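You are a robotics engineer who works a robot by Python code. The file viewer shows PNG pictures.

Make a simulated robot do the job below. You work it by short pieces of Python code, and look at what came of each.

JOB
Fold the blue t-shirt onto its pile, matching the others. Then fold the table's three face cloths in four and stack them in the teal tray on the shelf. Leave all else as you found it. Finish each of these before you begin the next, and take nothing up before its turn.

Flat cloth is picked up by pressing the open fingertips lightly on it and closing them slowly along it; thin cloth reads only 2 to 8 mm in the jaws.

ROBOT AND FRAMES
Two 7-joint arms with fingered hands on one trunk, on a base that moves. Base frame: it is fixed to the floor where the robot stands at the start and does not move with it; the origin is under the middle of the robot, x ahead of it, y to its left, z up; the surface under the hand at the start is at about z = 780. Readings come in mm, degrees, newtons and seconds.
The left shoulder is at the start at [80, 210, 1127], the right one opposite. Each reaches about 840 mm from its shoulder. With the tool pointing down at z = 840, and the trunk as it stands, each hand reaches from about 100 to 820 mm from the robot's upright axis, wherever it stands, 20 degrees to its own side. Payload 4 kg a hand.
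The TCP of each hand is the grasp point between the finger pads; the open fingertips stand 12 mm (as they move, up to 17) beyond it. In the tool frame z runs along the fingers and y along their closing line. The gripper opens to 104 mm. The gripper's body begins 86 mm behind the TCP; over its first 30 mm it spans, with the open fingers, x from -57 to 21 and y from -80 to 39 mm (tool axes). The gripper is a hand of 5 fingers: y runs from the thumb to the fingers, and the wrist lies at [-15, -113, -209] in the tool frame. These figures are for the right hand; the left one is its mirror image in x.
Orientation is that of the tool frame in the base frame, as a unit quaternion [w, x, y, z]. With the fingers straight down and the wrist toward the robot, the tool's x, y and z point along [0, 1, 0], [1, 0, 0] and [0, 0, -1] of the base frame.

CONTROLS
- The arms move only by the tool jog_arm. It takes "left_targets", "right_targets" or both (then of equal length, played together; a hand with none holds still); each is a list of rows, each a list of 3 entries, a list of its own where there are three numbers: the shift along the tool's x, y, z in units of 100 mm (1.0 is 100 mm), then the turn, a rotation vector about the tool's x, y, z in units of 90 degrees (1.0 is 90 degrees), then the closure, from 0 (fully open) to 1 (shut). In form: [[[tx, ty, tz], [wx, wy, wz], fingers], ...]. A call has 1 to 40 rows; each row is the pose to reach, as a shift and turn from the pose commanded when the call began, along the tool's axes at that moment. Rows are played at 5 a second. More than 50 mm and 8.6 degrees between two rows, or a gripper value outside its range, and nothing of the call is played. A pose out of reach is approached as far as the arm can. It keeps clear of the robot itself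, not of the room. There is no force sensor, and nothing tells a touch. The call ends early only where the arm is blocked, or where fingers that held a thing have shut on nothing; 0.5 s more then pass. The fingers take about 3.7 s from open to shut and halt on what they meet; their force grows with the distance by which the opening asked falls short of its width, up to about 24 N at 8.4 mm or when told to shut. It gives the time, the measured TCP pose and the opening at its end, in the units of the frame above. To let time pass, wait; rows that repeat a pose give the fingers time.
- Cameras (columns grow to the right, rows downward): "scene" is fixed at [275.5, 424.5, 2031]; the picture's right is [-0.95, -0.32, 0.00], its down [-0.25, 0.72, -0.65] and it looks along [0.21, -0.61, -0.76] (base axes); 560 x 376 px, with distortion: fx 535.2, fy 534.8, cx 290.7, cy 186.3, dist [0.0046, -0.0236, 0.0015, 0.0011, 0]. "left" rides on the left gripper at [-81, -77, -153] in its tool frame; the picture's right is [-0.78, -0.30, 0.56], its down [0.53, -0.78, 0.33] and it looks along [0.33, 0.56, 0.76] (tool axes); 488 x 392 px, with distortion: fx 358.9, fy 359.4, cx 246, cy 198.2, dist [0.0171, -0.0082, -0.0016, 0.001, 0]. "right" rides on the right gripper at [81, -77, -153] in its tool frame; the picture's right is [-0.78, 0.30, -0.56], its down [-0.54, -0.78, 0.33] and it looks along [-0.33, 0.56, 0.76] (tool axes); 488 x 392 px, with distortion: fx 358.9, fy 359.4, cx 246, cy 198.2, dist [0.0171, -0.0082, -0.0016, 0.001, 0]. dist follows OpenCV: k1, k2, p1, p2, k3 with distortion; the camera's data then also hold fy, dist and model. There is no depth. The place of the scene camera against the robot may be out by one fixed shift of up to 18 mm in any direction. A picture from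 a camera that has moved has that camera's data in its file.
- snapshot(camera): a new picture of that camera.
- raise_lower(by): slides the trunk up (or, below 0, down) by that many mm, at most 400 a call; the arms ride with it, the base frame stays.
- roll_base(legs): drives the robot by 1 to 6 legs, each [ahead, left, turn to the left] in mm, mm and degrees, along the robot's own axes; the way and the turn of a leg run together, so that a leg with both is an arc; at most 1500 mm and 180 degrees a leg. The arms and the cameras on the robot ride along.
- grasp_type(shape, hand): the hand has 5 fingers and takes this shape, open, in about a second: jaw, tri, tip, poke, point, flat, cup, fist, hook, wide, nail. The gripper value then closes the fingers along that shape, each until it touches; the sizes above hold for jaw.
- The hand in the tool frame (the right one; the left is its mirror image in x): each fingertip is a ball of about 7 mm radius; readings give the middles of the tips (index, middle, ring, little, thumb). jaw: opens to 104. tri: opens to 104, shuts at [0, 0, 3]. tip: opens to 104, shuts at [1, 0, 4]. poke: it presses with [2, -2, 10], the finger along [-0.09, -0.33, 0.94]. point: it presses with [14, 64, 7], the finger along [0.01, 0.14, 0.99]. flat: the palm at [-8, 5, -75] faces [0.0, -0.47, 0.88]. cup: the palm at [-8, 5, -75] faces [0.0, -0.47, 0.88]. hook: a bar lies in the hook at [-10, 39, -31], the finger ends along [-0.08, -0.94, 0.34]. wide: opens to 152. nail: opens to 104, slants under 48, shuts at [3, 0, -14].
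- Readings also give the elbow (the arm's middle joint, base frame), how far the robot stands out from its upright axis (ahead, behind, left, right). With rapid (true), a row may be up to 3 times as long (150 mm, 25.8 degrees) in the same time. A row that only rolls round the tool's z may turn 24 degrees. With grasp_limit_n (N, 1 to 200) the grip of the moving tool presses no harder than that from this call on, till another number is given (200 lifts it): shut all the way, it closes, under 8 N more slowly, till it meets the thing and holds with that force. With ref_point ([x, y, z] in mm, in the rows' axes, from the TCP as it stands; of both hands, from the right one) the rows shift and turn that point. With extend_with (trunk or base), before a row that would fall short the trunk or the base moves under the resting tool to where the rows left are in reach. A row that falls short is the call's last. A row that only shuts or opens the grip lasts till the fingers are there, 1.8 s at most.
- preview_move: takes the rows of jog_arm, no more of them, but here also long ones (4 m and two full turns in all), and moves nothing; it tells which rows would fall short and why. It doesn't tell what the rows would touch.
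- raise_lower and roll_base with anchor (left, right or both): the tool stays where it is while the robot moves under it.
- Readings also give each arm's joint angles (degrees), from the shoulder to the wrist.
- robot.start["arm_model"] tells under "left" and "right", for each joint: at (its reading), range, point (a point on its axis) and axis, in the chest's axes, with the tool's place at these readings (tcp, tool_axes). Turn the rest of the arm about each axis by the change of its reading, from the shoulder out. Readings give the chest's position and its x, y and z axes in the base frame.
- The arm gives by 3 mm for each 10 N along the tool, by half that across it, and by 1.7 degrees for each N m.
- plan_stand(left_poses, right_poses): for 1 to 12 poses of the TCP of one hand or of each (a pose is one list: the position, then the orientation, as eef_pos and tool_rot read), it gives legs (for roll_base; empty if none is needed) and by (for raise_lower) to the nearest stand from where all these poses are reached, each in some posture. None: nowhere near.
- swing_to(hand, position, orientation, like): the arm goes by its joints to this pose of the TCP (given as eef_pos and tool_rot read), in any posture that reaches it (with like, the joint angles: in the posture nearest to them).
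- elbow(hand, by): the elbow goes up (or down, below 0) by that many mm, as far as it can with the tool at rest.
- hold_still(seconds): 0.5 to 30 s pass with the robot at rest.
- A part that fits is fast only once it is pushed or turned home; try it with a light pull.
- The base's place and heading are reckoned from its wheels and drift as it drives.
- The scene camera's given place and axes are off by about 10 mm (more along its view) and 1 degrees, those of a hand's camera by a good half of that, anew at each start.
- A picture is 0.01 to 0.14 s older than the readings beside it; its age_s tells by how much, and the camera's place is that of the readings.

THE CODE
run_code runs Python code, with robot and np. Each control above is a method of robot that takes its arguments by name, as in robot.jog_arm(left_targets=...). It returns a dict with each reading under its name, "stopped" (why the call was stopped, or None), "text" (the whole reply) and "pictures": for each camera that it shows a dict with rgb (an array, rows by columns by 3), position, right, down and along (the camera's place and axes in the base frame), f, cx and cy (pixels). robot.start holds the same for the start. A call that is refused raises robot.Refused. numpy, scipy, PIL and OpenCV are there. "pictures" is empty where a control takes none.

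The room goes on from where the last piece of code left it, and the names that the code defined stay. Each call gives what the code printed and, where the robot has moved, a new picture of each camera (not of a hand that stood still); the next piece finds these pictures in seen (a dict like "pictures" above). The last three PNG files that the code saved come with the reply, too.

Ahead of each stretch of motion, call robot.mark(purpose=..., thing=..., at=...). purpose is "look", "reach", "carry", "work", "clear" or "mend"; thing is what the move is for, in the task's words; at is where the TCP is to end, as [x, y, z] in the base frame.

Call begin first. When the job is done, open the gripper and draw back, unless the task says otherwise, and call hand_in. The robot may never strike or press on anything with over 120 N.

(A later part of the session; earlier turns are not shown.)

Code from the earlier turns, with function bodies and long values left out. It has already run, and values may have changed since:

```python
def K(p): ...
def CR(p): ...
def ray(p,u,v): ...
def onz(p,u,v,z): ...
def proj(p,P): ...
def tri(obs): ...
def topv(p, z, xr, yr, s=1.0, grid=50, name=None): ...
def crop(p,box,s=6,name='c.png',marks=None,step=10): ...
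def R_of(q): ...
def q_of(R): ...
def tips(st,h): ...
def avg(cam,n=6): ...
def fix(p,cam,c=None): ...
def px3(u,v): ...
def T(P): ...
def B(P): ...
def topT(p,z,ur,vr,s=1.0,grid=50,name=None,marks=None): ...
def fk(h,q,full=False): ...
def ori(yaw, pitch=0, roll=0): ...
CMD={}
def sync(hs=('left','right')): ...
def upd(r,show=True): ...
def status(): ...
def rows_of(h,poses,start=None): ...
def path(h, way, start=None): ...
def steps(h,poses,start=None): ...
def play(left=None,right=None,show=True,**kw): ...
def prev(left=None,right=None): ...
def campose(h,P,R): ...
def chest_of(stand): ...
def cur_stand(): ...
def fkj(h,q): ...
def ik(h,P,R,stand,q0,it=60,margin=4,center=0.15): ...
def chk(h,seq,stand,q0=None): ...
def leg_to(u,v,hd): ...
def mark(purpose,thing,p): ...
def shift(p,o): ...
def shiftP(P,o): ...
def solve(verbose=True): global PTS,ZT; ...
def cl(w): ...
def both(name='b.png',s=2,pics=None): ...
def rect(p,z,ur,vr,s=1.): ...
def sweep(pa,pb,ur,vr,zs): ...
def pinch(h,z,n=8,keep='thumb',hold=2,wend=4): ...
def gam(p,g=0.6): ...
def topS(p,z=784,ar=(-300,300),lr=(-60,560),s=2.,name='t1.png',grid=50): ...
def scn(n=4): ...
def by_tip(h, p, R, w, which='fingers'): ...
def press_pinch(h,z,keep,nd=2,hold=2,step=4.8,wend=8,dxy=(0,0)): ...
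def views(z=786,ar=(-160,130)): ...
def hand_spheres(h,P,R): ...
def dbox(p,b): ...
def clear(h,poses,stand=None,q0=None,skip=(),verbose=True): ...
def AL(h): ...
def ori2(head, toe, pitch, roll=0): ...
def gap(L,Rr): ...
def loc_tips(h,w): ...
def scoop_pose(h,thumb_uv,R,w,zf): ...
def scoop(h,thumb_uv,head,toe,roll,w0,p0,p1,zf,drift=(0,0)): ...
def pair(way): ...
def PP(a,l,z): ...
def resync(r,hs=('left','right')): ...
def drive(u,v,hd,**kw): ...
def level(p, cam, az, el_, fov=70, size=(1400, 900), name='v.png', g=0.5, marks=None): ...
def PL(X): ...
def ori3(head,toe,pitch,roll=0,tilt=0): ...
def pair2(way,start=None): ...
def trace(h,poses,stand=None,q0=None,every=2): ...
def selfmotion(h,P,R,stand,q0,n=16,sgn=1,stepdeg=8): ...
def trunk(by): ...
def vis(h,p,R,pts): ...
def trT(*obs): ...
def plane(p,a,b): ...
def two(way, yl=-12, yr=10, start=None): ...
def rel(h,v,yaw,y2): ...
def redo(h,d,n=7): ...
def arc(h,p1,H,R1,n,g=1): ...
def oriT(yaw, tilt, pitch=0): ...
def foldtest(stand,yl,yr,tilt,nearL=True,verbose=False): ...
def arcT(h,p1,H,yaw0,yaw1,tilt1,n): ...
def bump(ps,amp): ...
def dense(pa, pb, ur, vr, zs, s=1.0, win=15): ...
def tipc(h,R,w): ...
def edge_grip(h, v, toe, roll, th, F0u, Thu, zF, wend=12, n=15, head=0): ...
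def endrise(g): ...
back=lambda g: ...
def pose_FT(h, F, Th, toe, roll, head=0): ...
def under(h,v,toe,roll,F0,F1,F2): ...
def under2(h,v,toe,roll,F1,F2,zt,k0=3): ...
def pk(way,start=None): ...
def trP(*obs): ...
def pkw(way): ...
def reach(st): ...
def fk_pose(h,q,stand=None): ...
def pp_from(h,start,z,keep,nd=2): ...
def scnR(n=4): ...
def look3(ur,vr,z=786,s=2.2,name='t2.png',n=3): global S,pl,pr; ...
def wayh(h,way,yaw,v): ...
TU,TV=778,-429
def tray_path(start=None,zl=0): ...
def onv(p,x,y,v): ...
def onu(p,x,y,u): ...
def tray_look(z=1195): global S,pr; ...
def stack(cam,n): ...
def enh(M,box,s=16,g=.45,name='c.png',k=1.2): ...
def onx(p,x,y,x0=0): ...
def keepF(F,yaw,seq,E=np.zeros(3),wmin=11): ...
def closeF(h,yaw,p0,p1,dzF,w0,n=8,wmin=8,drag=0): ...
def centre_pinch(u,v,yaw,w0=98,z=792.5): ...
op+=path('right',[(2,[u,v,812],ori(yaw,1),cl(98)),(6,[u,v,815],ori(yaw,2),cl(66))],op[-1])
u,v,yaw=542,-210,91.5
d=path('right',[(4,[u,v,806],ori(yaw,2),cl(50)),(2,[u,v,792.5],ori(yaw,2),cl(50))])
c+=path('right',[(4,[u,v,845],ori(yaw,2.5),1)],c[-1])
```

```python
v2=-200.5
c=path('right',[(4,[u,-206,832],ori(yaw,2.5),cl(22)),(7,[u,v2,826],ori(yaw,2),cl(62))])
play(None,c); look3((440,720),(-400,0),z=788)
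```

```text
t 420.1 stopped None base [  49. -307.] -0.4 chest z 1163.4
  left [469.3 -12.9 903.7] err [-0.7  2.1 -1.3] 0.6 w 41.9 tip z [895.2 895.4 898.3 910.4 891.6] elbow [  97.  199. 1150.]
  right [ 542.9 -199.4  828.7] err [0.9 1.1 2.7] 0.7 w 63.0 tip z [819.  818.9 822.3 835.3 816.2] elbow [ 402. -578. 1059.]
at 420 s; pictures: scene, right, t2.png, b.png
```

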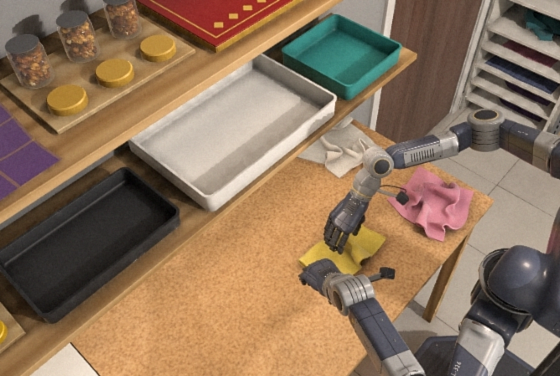

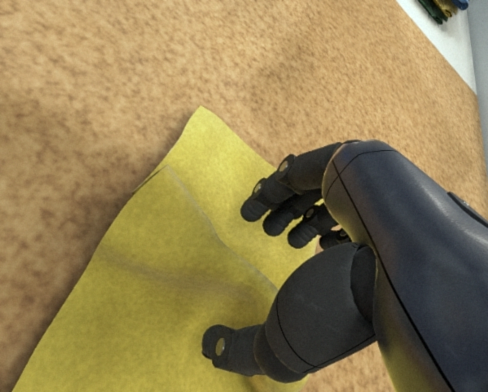

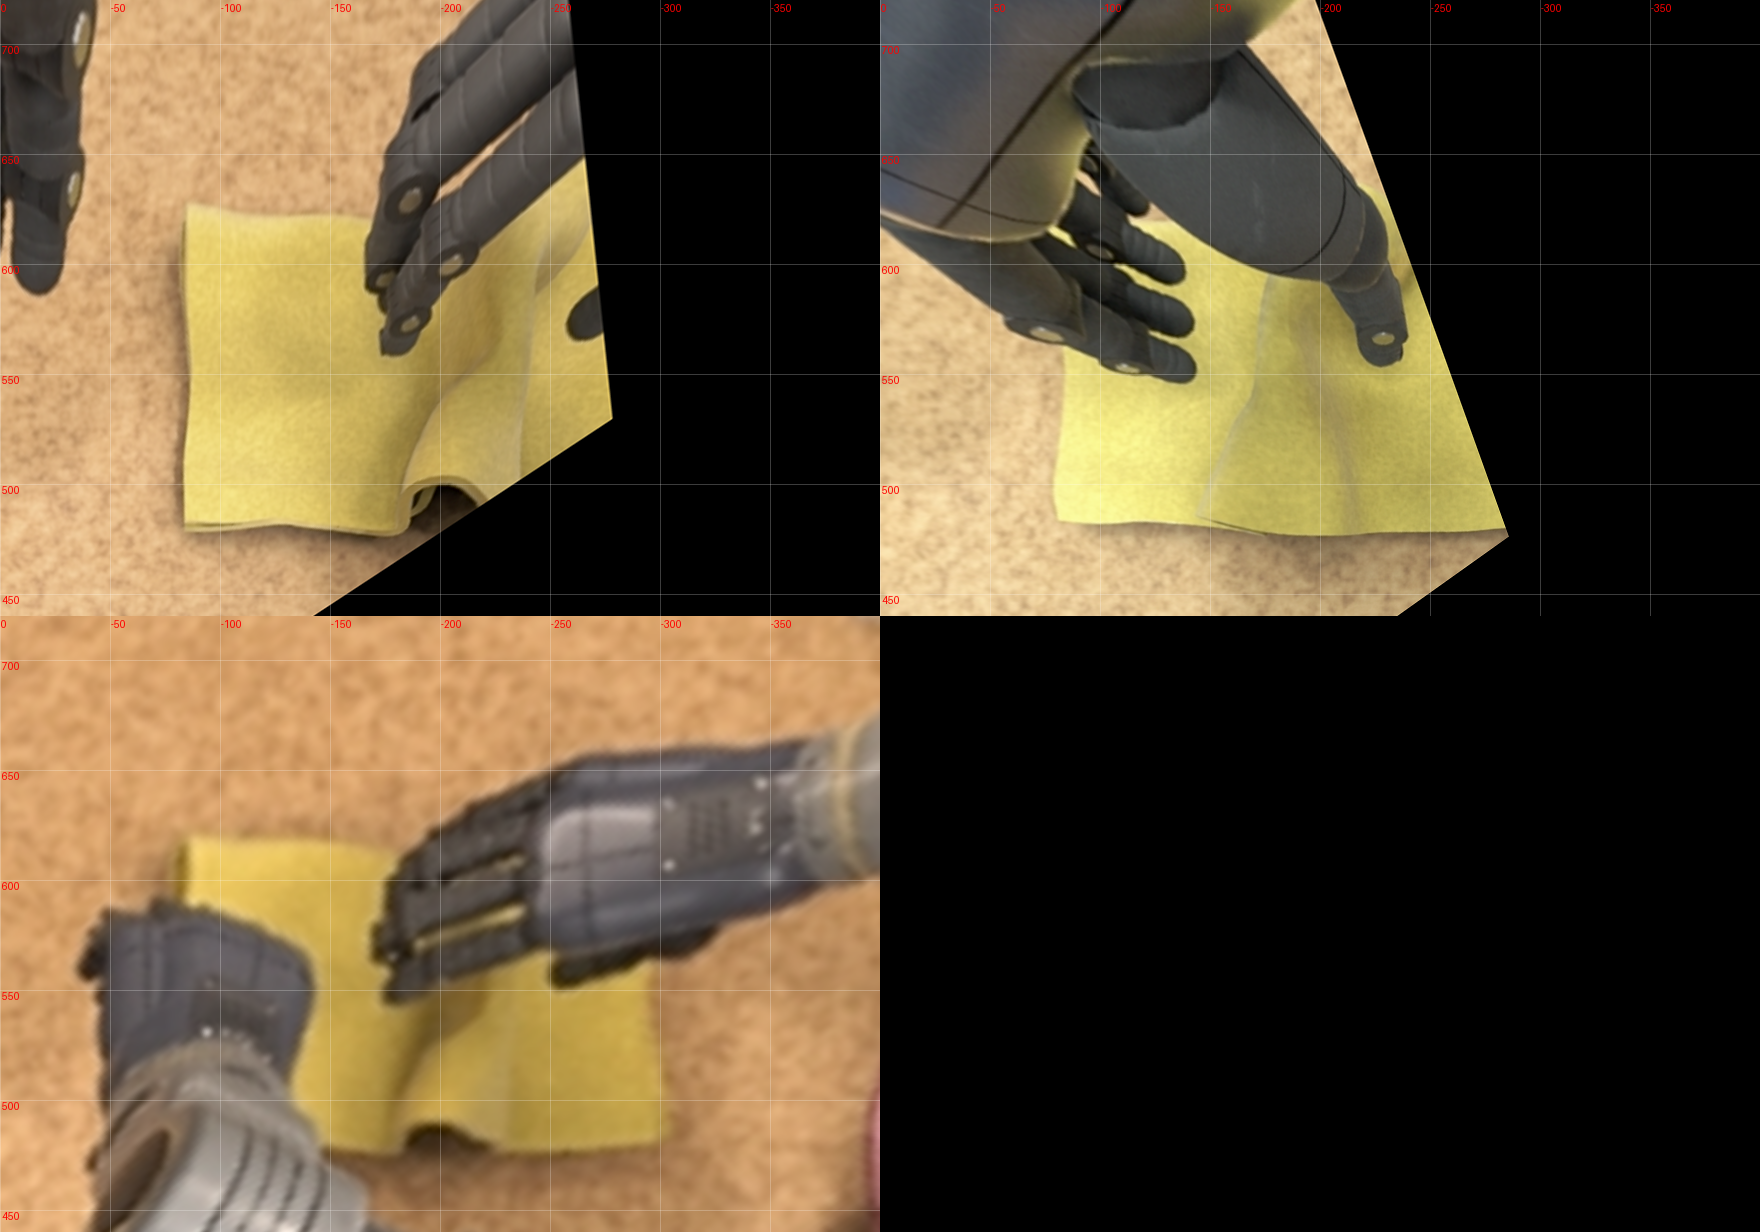

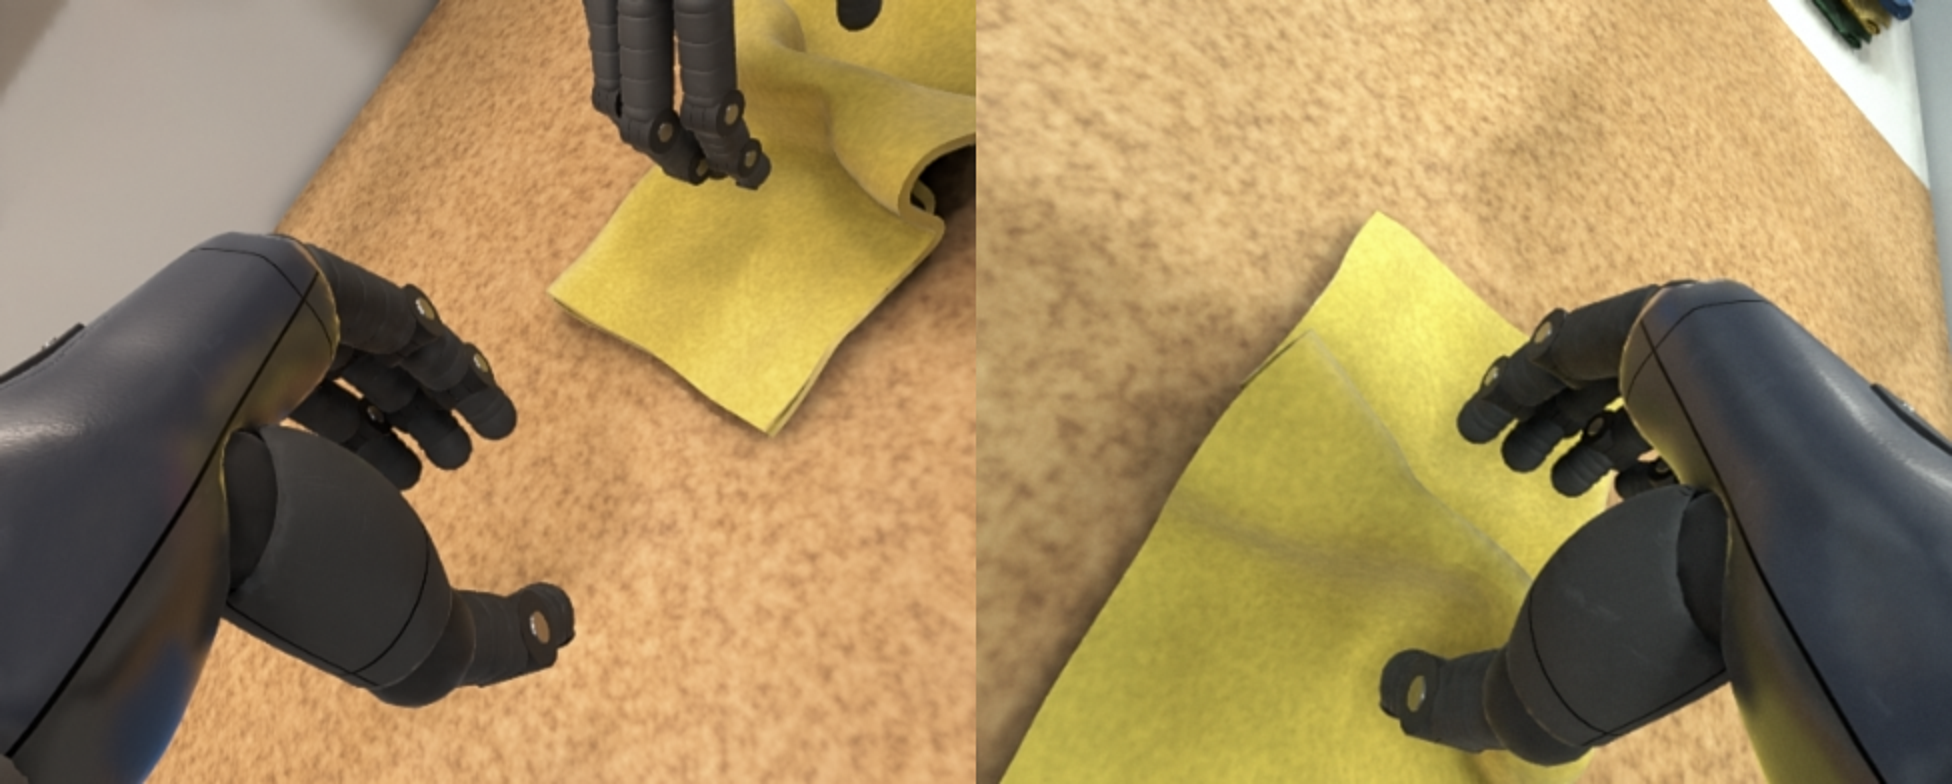

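```python
v2=-200
d=path('right',[(4,[u,v2,793],ori(yaw,2),cl(58))])
c=[(B([u,v2,793]),ori(yaw,2.5),cl(58*(1-i/12))) for i in range(1,13)]; c+=[c[-1]]*2
c+=path('right',[(6,[538,-205,915],ori(88,3),1)],c[-1])
mark('work','yellow face cloth',[538,-205,915])
play(None,d+c); Pq=both('b.png',2); S=scnR(3); crop(gam(S,.8),(300,160,420,280),8,'c.png')
```

```text
t 426.6 stopped None base [  49. -307.] -0.4 chest z 1163.3
  left [469.3 -12.9 903.7] err [-0.7  2.1 -1.3] 0.6 w 41.9 tip z [895.2 895.4 898.3 910.4 891.6] elbow [  97.  199. 1150.]
  right [ 537.2 -203.8  918.2] err [-0.8  1.2  3.2] 0.7 w 11.1 tip z [908.5 908.9 912.5 924.4 910.4] elbow [ 410. -600. 1103.]
at 427 s; pictures: scene, right, b.png, c.png
```

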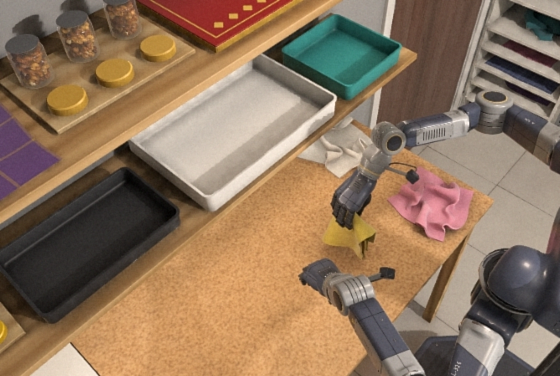

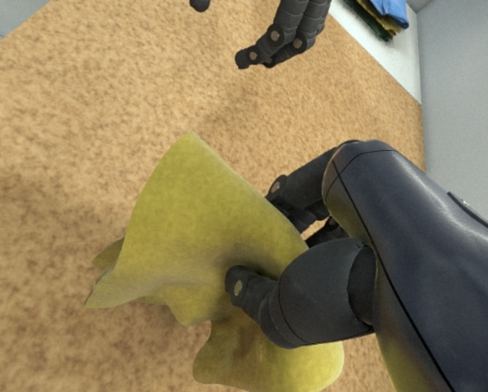

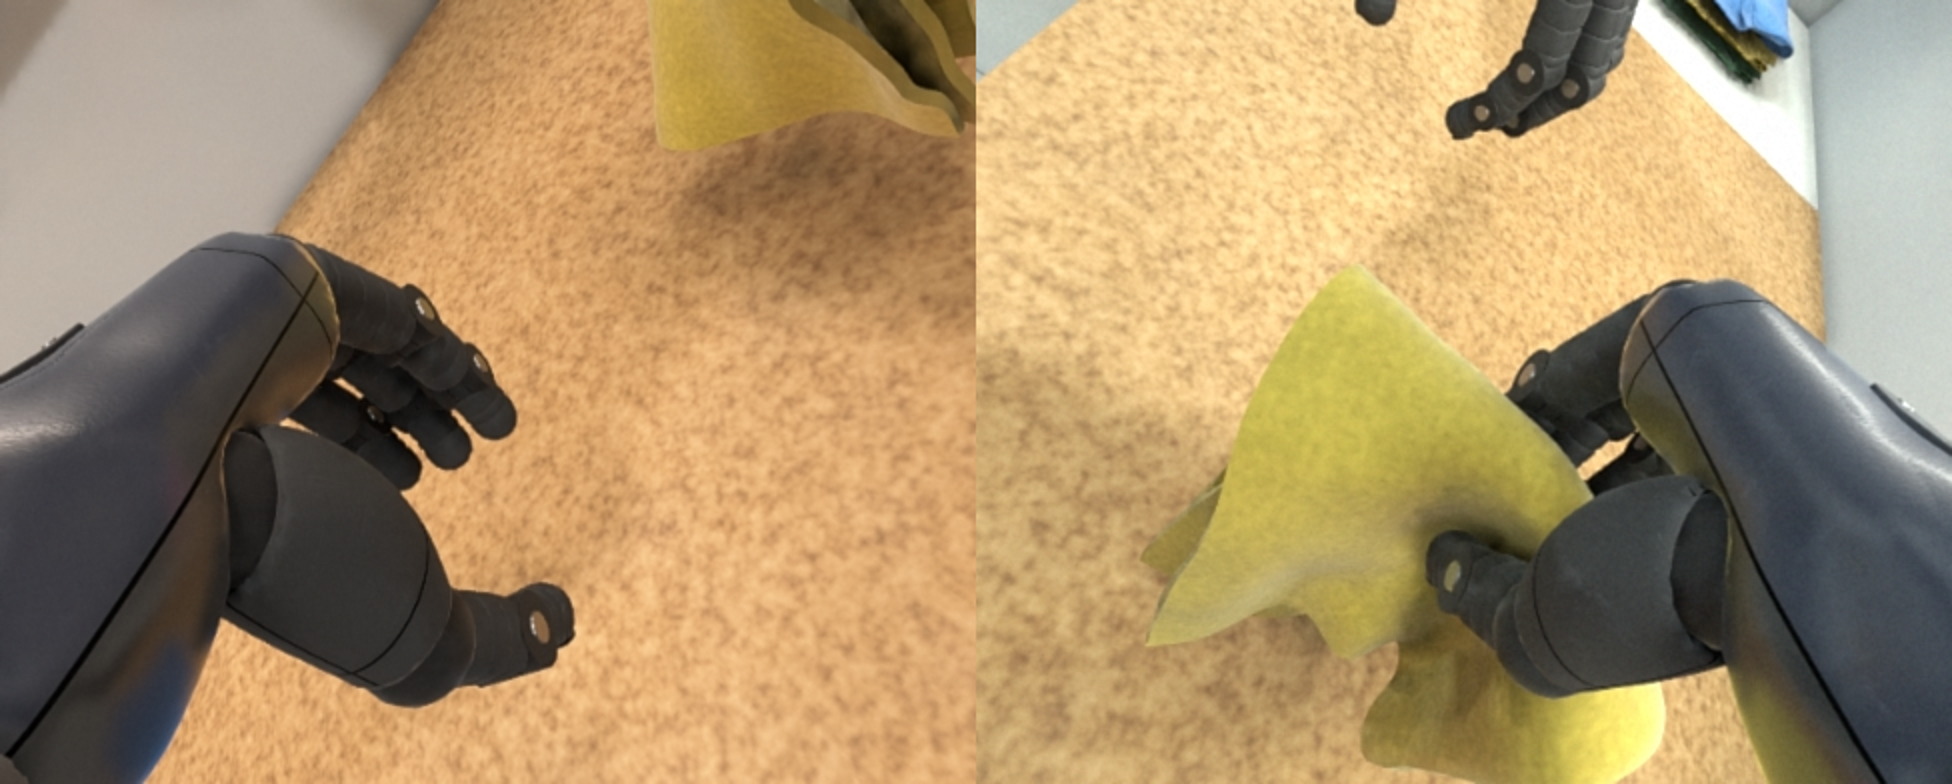

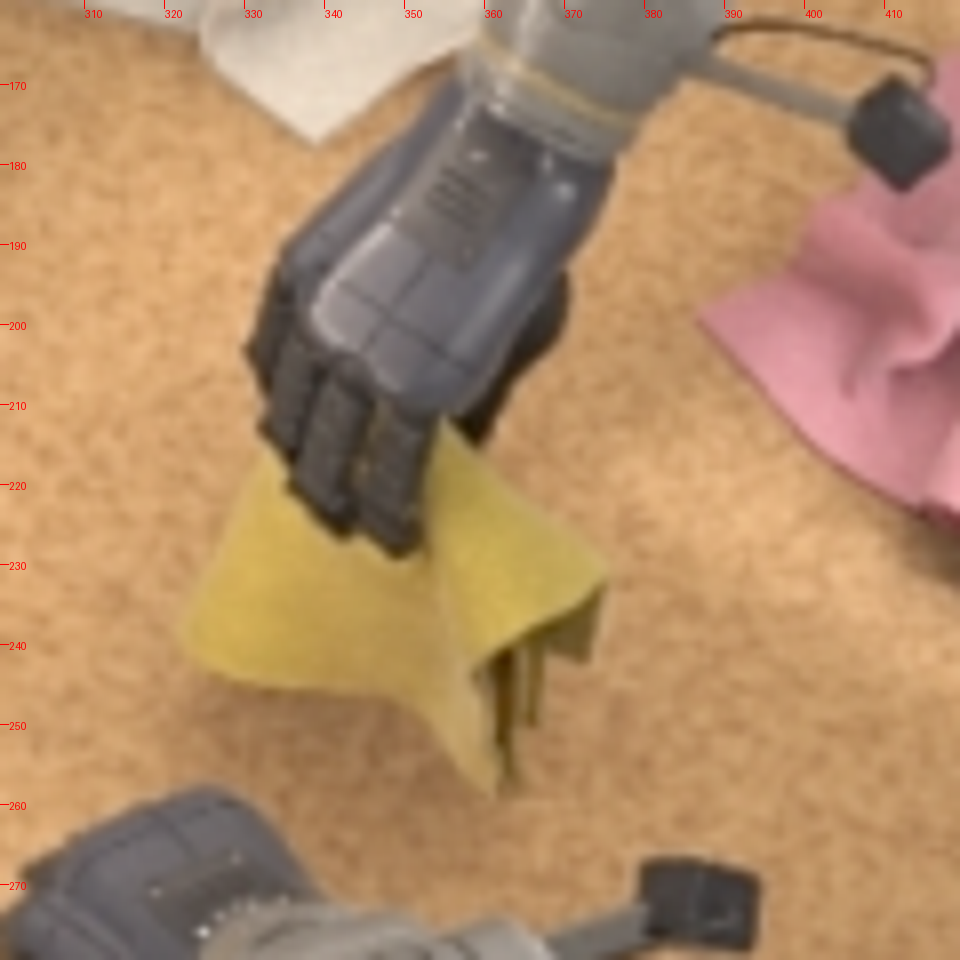

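```python
pl=fix(Pq['left'],'left'); pr=fix(Pq['right'],'right')
print(trT((S,362,259),(pl,479,66)),trT((S,322,239),(pl,335,72)),trT((S,373,242),(pr,86,322)))
Ra=path('right',[(10,[490,-320,1120],ori(38,14),1),(9,[560,TV,1298],ori(0,24),1),(3,[645,TV,1280],ori(0,22),1),(3,[712,TV,1256],ori(0,18),1)])
rr=prev(None,Ra); print(steps('right',Ra),gap([(*CMD['left'],0)],Ra)); clear('right',Ra)
if 'every row' in rr['text']:
    mark('carry','yellow face cloth',[790,TV,1211])
    play(None,Ra); Pq=both('b.png',2); S=scnR(4); crop(gam(S,.7),(270,0,440,120),7,'c.png')
```

```text
(array([ 475.4, -185.9,  829.8]), array([6.8, 6.8])) (array([ 609.8, -175.5,  797.6]), array([0.6, 0.6])) (array([ 489.2, -240.6,  830.6]), array([2.3, 2.3]))
every row is in reach
right fingertips at the last pose, as now bent (base frame): [[507.0, -670.0, 1259.0], [499.0, -684.0, 1260.0], [488.0, -697.0, 1261.0], [480.0, -709.0, 1273.0], [486.0, -665.0, 1255.0]]
(np.float64(33.2), np.float64(5.1)) (74, 0, 2, 2)
right ik err 0.2 {'shelf': (51, 0, 9), 'upper': (54, 24, 9), 'tray_near': (50, 24, 7)} q [ 17. 103. -50.  63.  46. -88.  33.]
t 434.3 stopped None base [  49. -307.] -0.4 chest z 1162.6
  left [469.1 -13.1 903.8] err [-0.9  1.9 -1.2] 0.5 w 41.9 tip z [895.3 895.6 898.5 910.6 891.7] elbow [  96.  200. 1149.]
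  right [ 709.1 -429.3 1258.7] err [-2.9 -0.3  2.7] 0.7 w 10.2 tip z [1252.3 1252.5 1253.8 1266.5 1248.8] elbow [ 401. -626. 1220.]
at 434 s; pictures: scene, right, b.png, c.png
```

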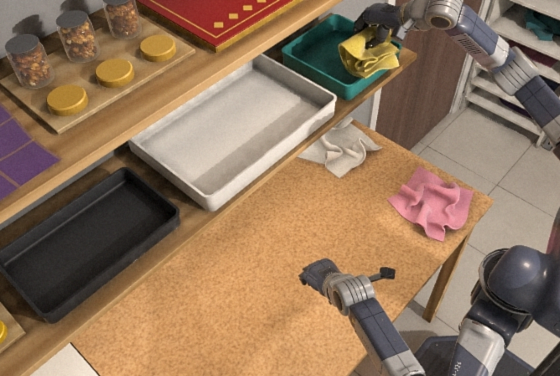

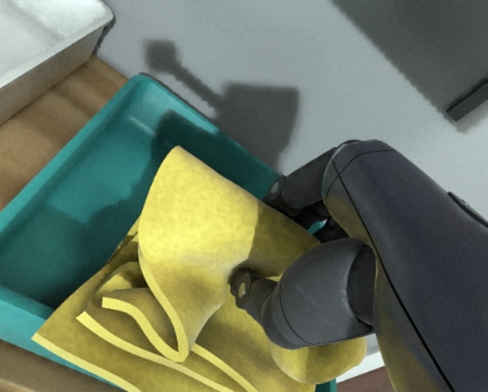

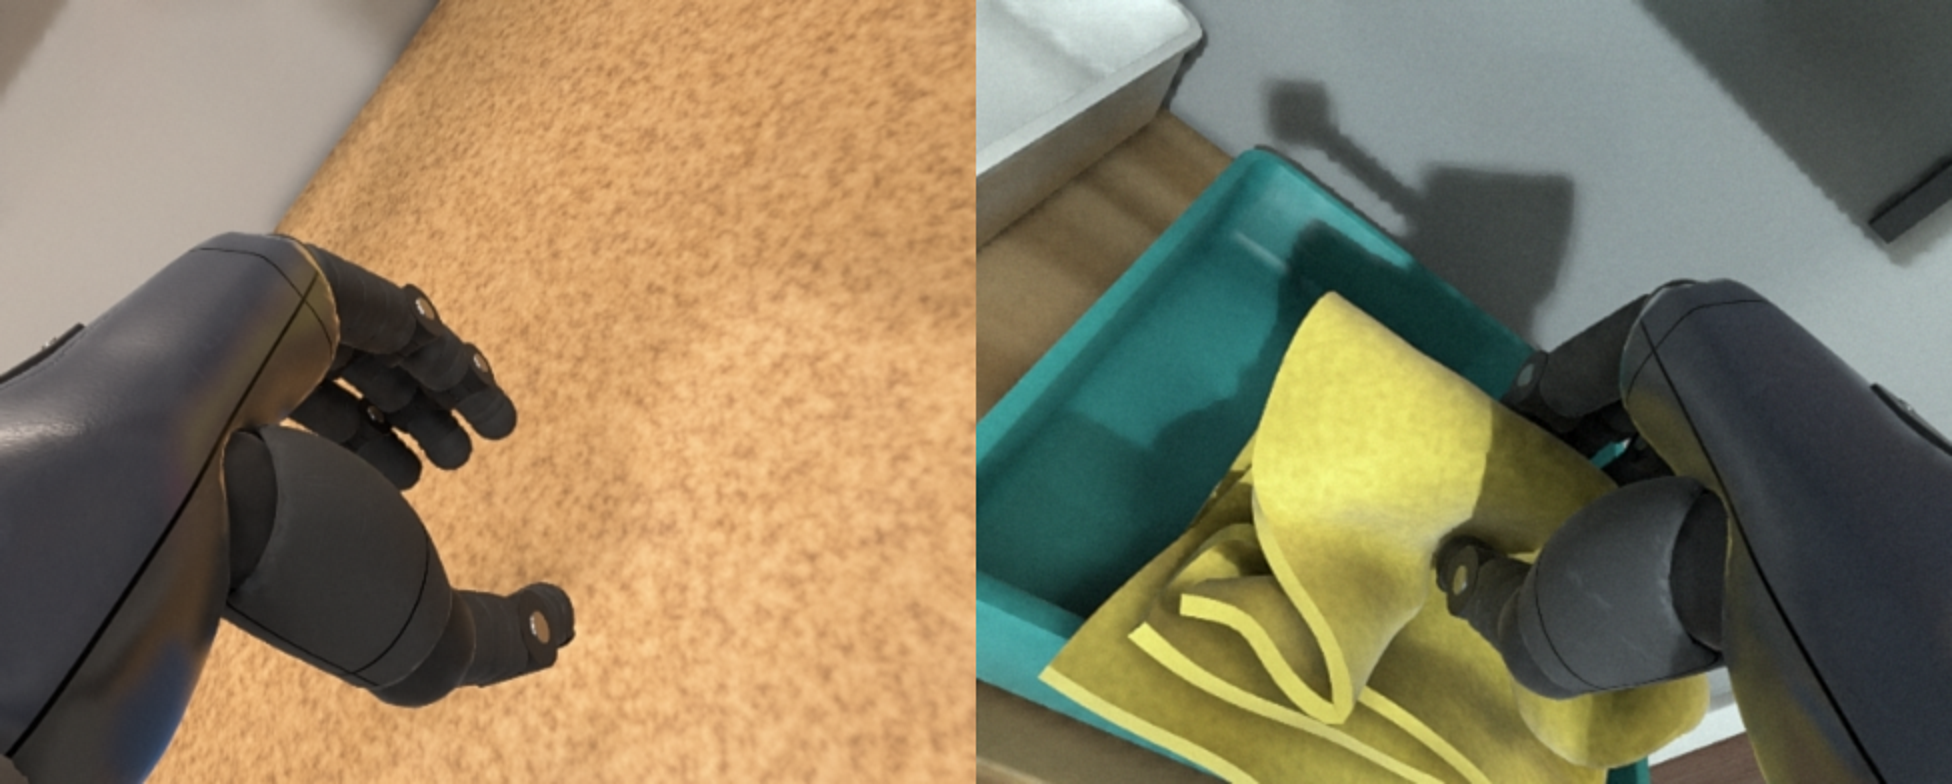

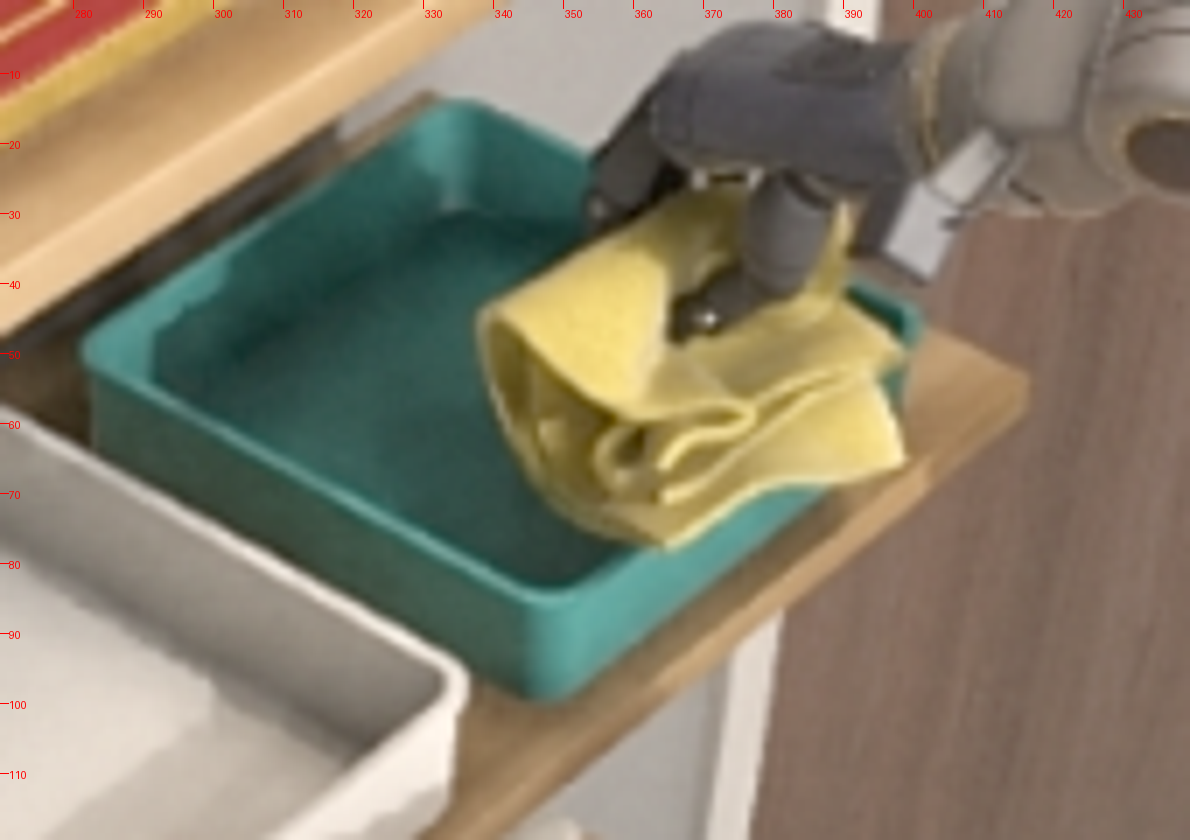

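```python
Ra=path('right',[(3,[765,TV,1236],ori(0,15),1),(4,[803,TV,1211],ori(0,11),1)])
rr=prev(None,Ra); clear('right',Ra)
if 'every row' in rr['text']:
    play(None,Ra); tray_look(1195)
```

```text
every row is in reach
right fingertips at the last pose, as now bent (base frame): [[591.0, -703.0, 1213.0], [584.0, -719.0, 1213.0], [574.0, -732.0, 1215.0], [566.0, -745.0, 1228.0], [569.0, -703.0, 1212.0]]
right ik err 0.1 {'shelf': (47, 6, 0), 'upper': (18, 3, 9), 'tray_near': (40, 1, 7)} q [ -0. 104. -37.  24.  31. -76.  15.]
t 436.8 stopped None base [  49. -307.] -0.4 chest z 1162.6
  left [469.3 -13.  903.7] err [-0.7  2.  -1.3] 0.6 w 41.9 tip z [895.2 895.4 898.3 910.4 891.6] elbow [  96.  200. 1149.]
  right [ 800.5 -429.8 1213.8] err [-2.5 -0.8  2.8] 0.5 w 8.5 tip z [1205.3 1205.8 1208.1 1219.8 1204.6] elbow [ 417. -554. 1234.]
at 437 s; pictures: scene, right, t2.png, c.png, d.png
```

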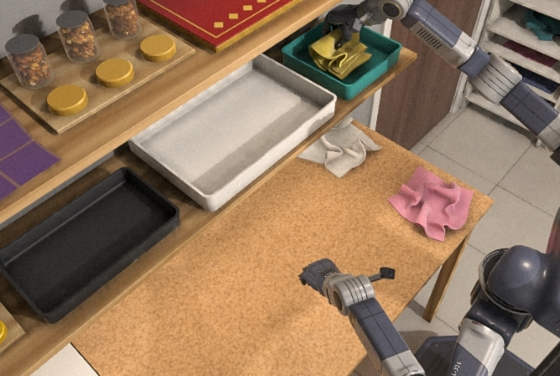

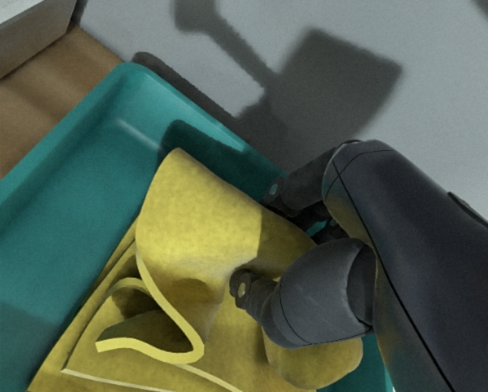

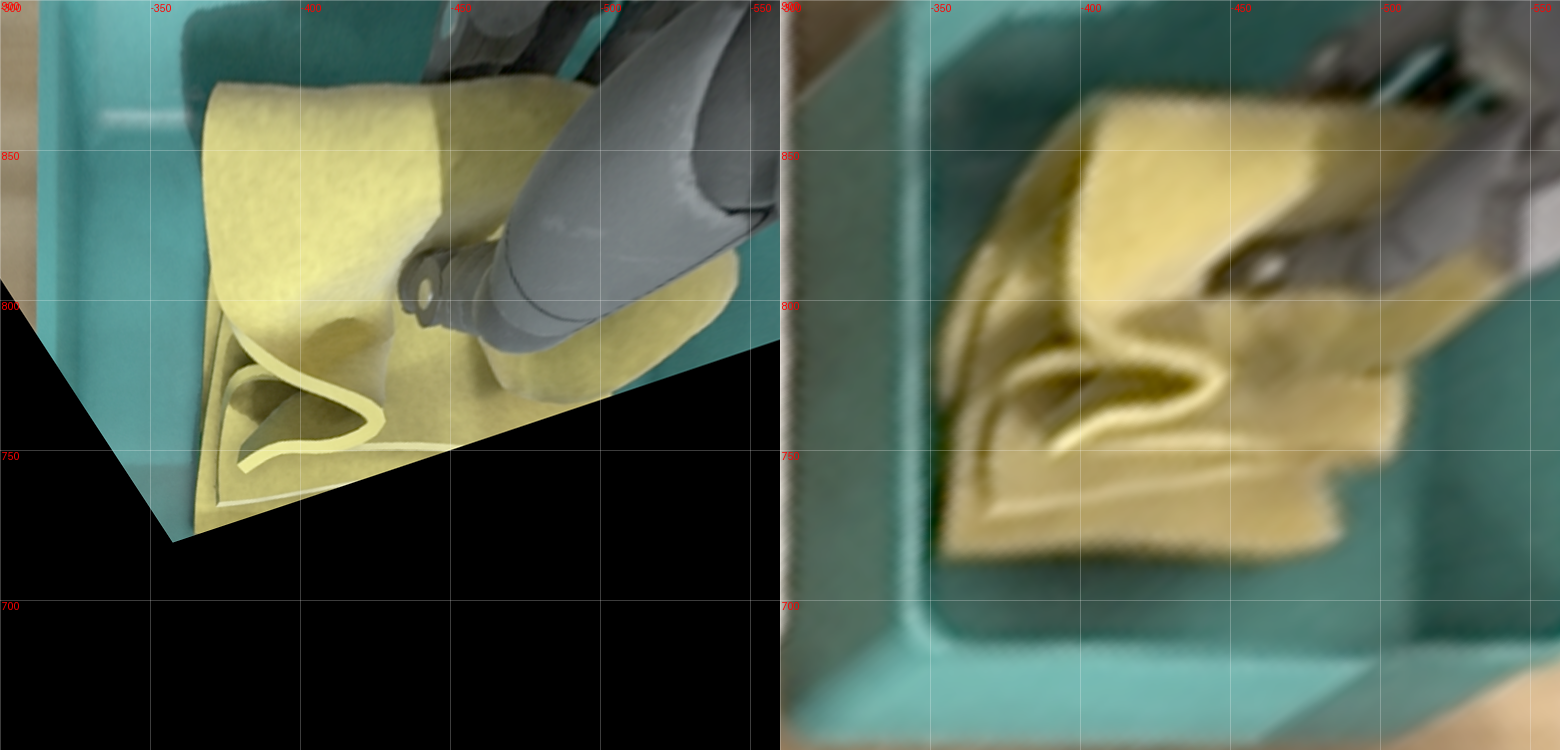

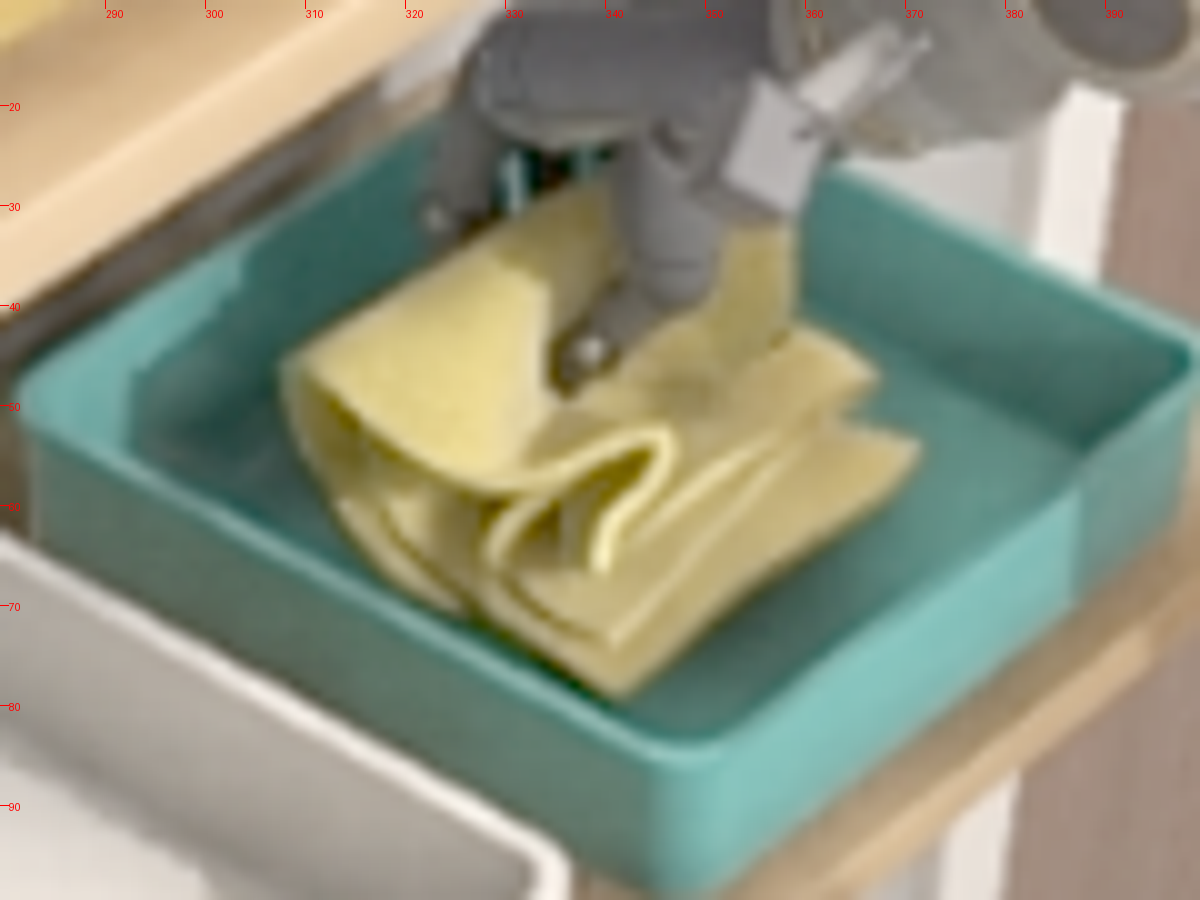

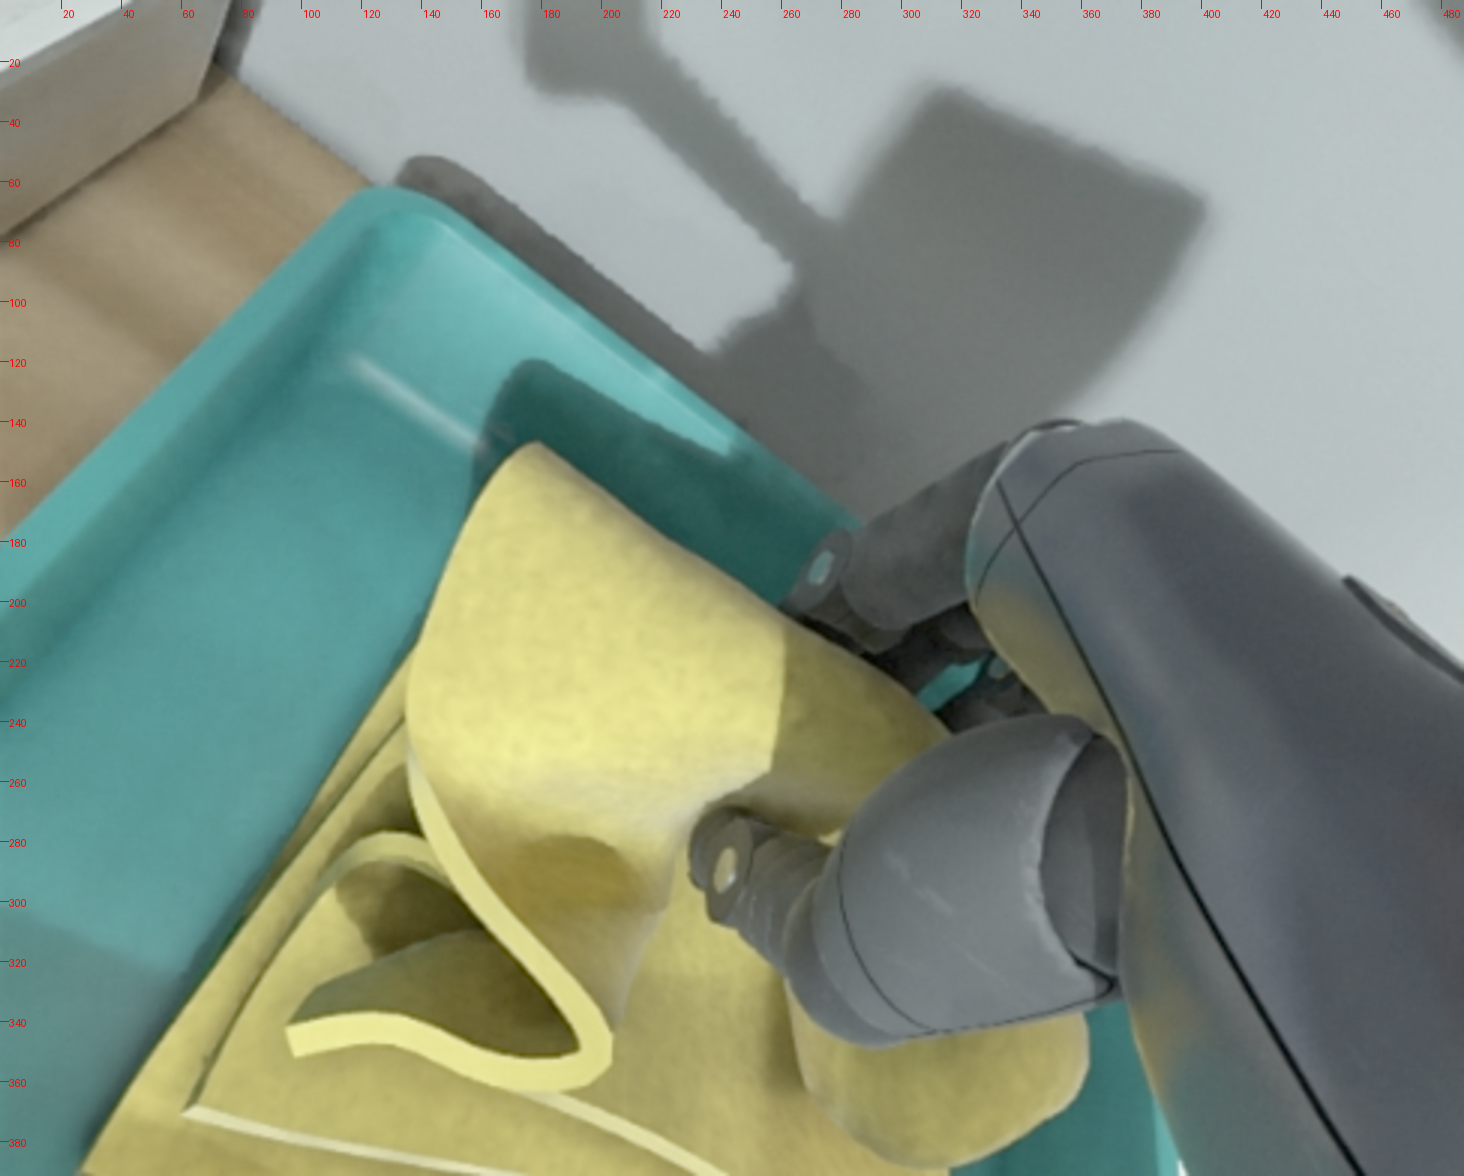

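```python
mark('clear','yellow face cloth',[705,TV-10,1298])
Ra=path('right',[(4,[811,TV,1213],ori(0,14),cl(30)),(8,[824,TV,1221],ori(0,21),cl(78)),(3,[812,TV,1262],ori(0,28),cl(78)),(5,[705,TV-10,1296],ori(0,20),cl(60))])
rr=prev(None,Ra); clear('right',Ra)
if 'every row' in rr['text']:
    play(None,Ra); tray_look(1195)
```

```text
every row is in reach
right fingertips at the last pose, as now bent (base frame): [[495.0, -675.0, 1299.0], [489.0, -691.0, 1299.0], [477.0, -704.0, 1300.0], [467.0, -716.0, 1312.0], [474.0, -675.0, 1295.0]]
right ik err 0.1 {'shelf': (47, 8, 7), 'upper': (19, 15, 9), 'wall': (58, 10, 2), 'tray_near': (58, 0, 7)} q [  8. 100. -29.  60.  27. -96.  22.]
t 441.3 stopped None base [  49. -307.] -0.4 chest z 1163.5
  left [469.3 -13.1 903.7] err [-0.7  1.9 -1.3] 0.5 w 41.9 tip z [895.2 895.4 898.2 910.2 891.7] elbow [  97.  199. 1150.]
  right [ 701.4 -440.5 1298.8] err [-3.6 -1.5  2.8] 0.7 w 57.0 tip z [1301.4 1301.4 1304.3 1316.3 1276.6] elbow [ 396. -628. 1241.]
at 441 s; pictures: scene, right, t2.png, c.png, d.png
```

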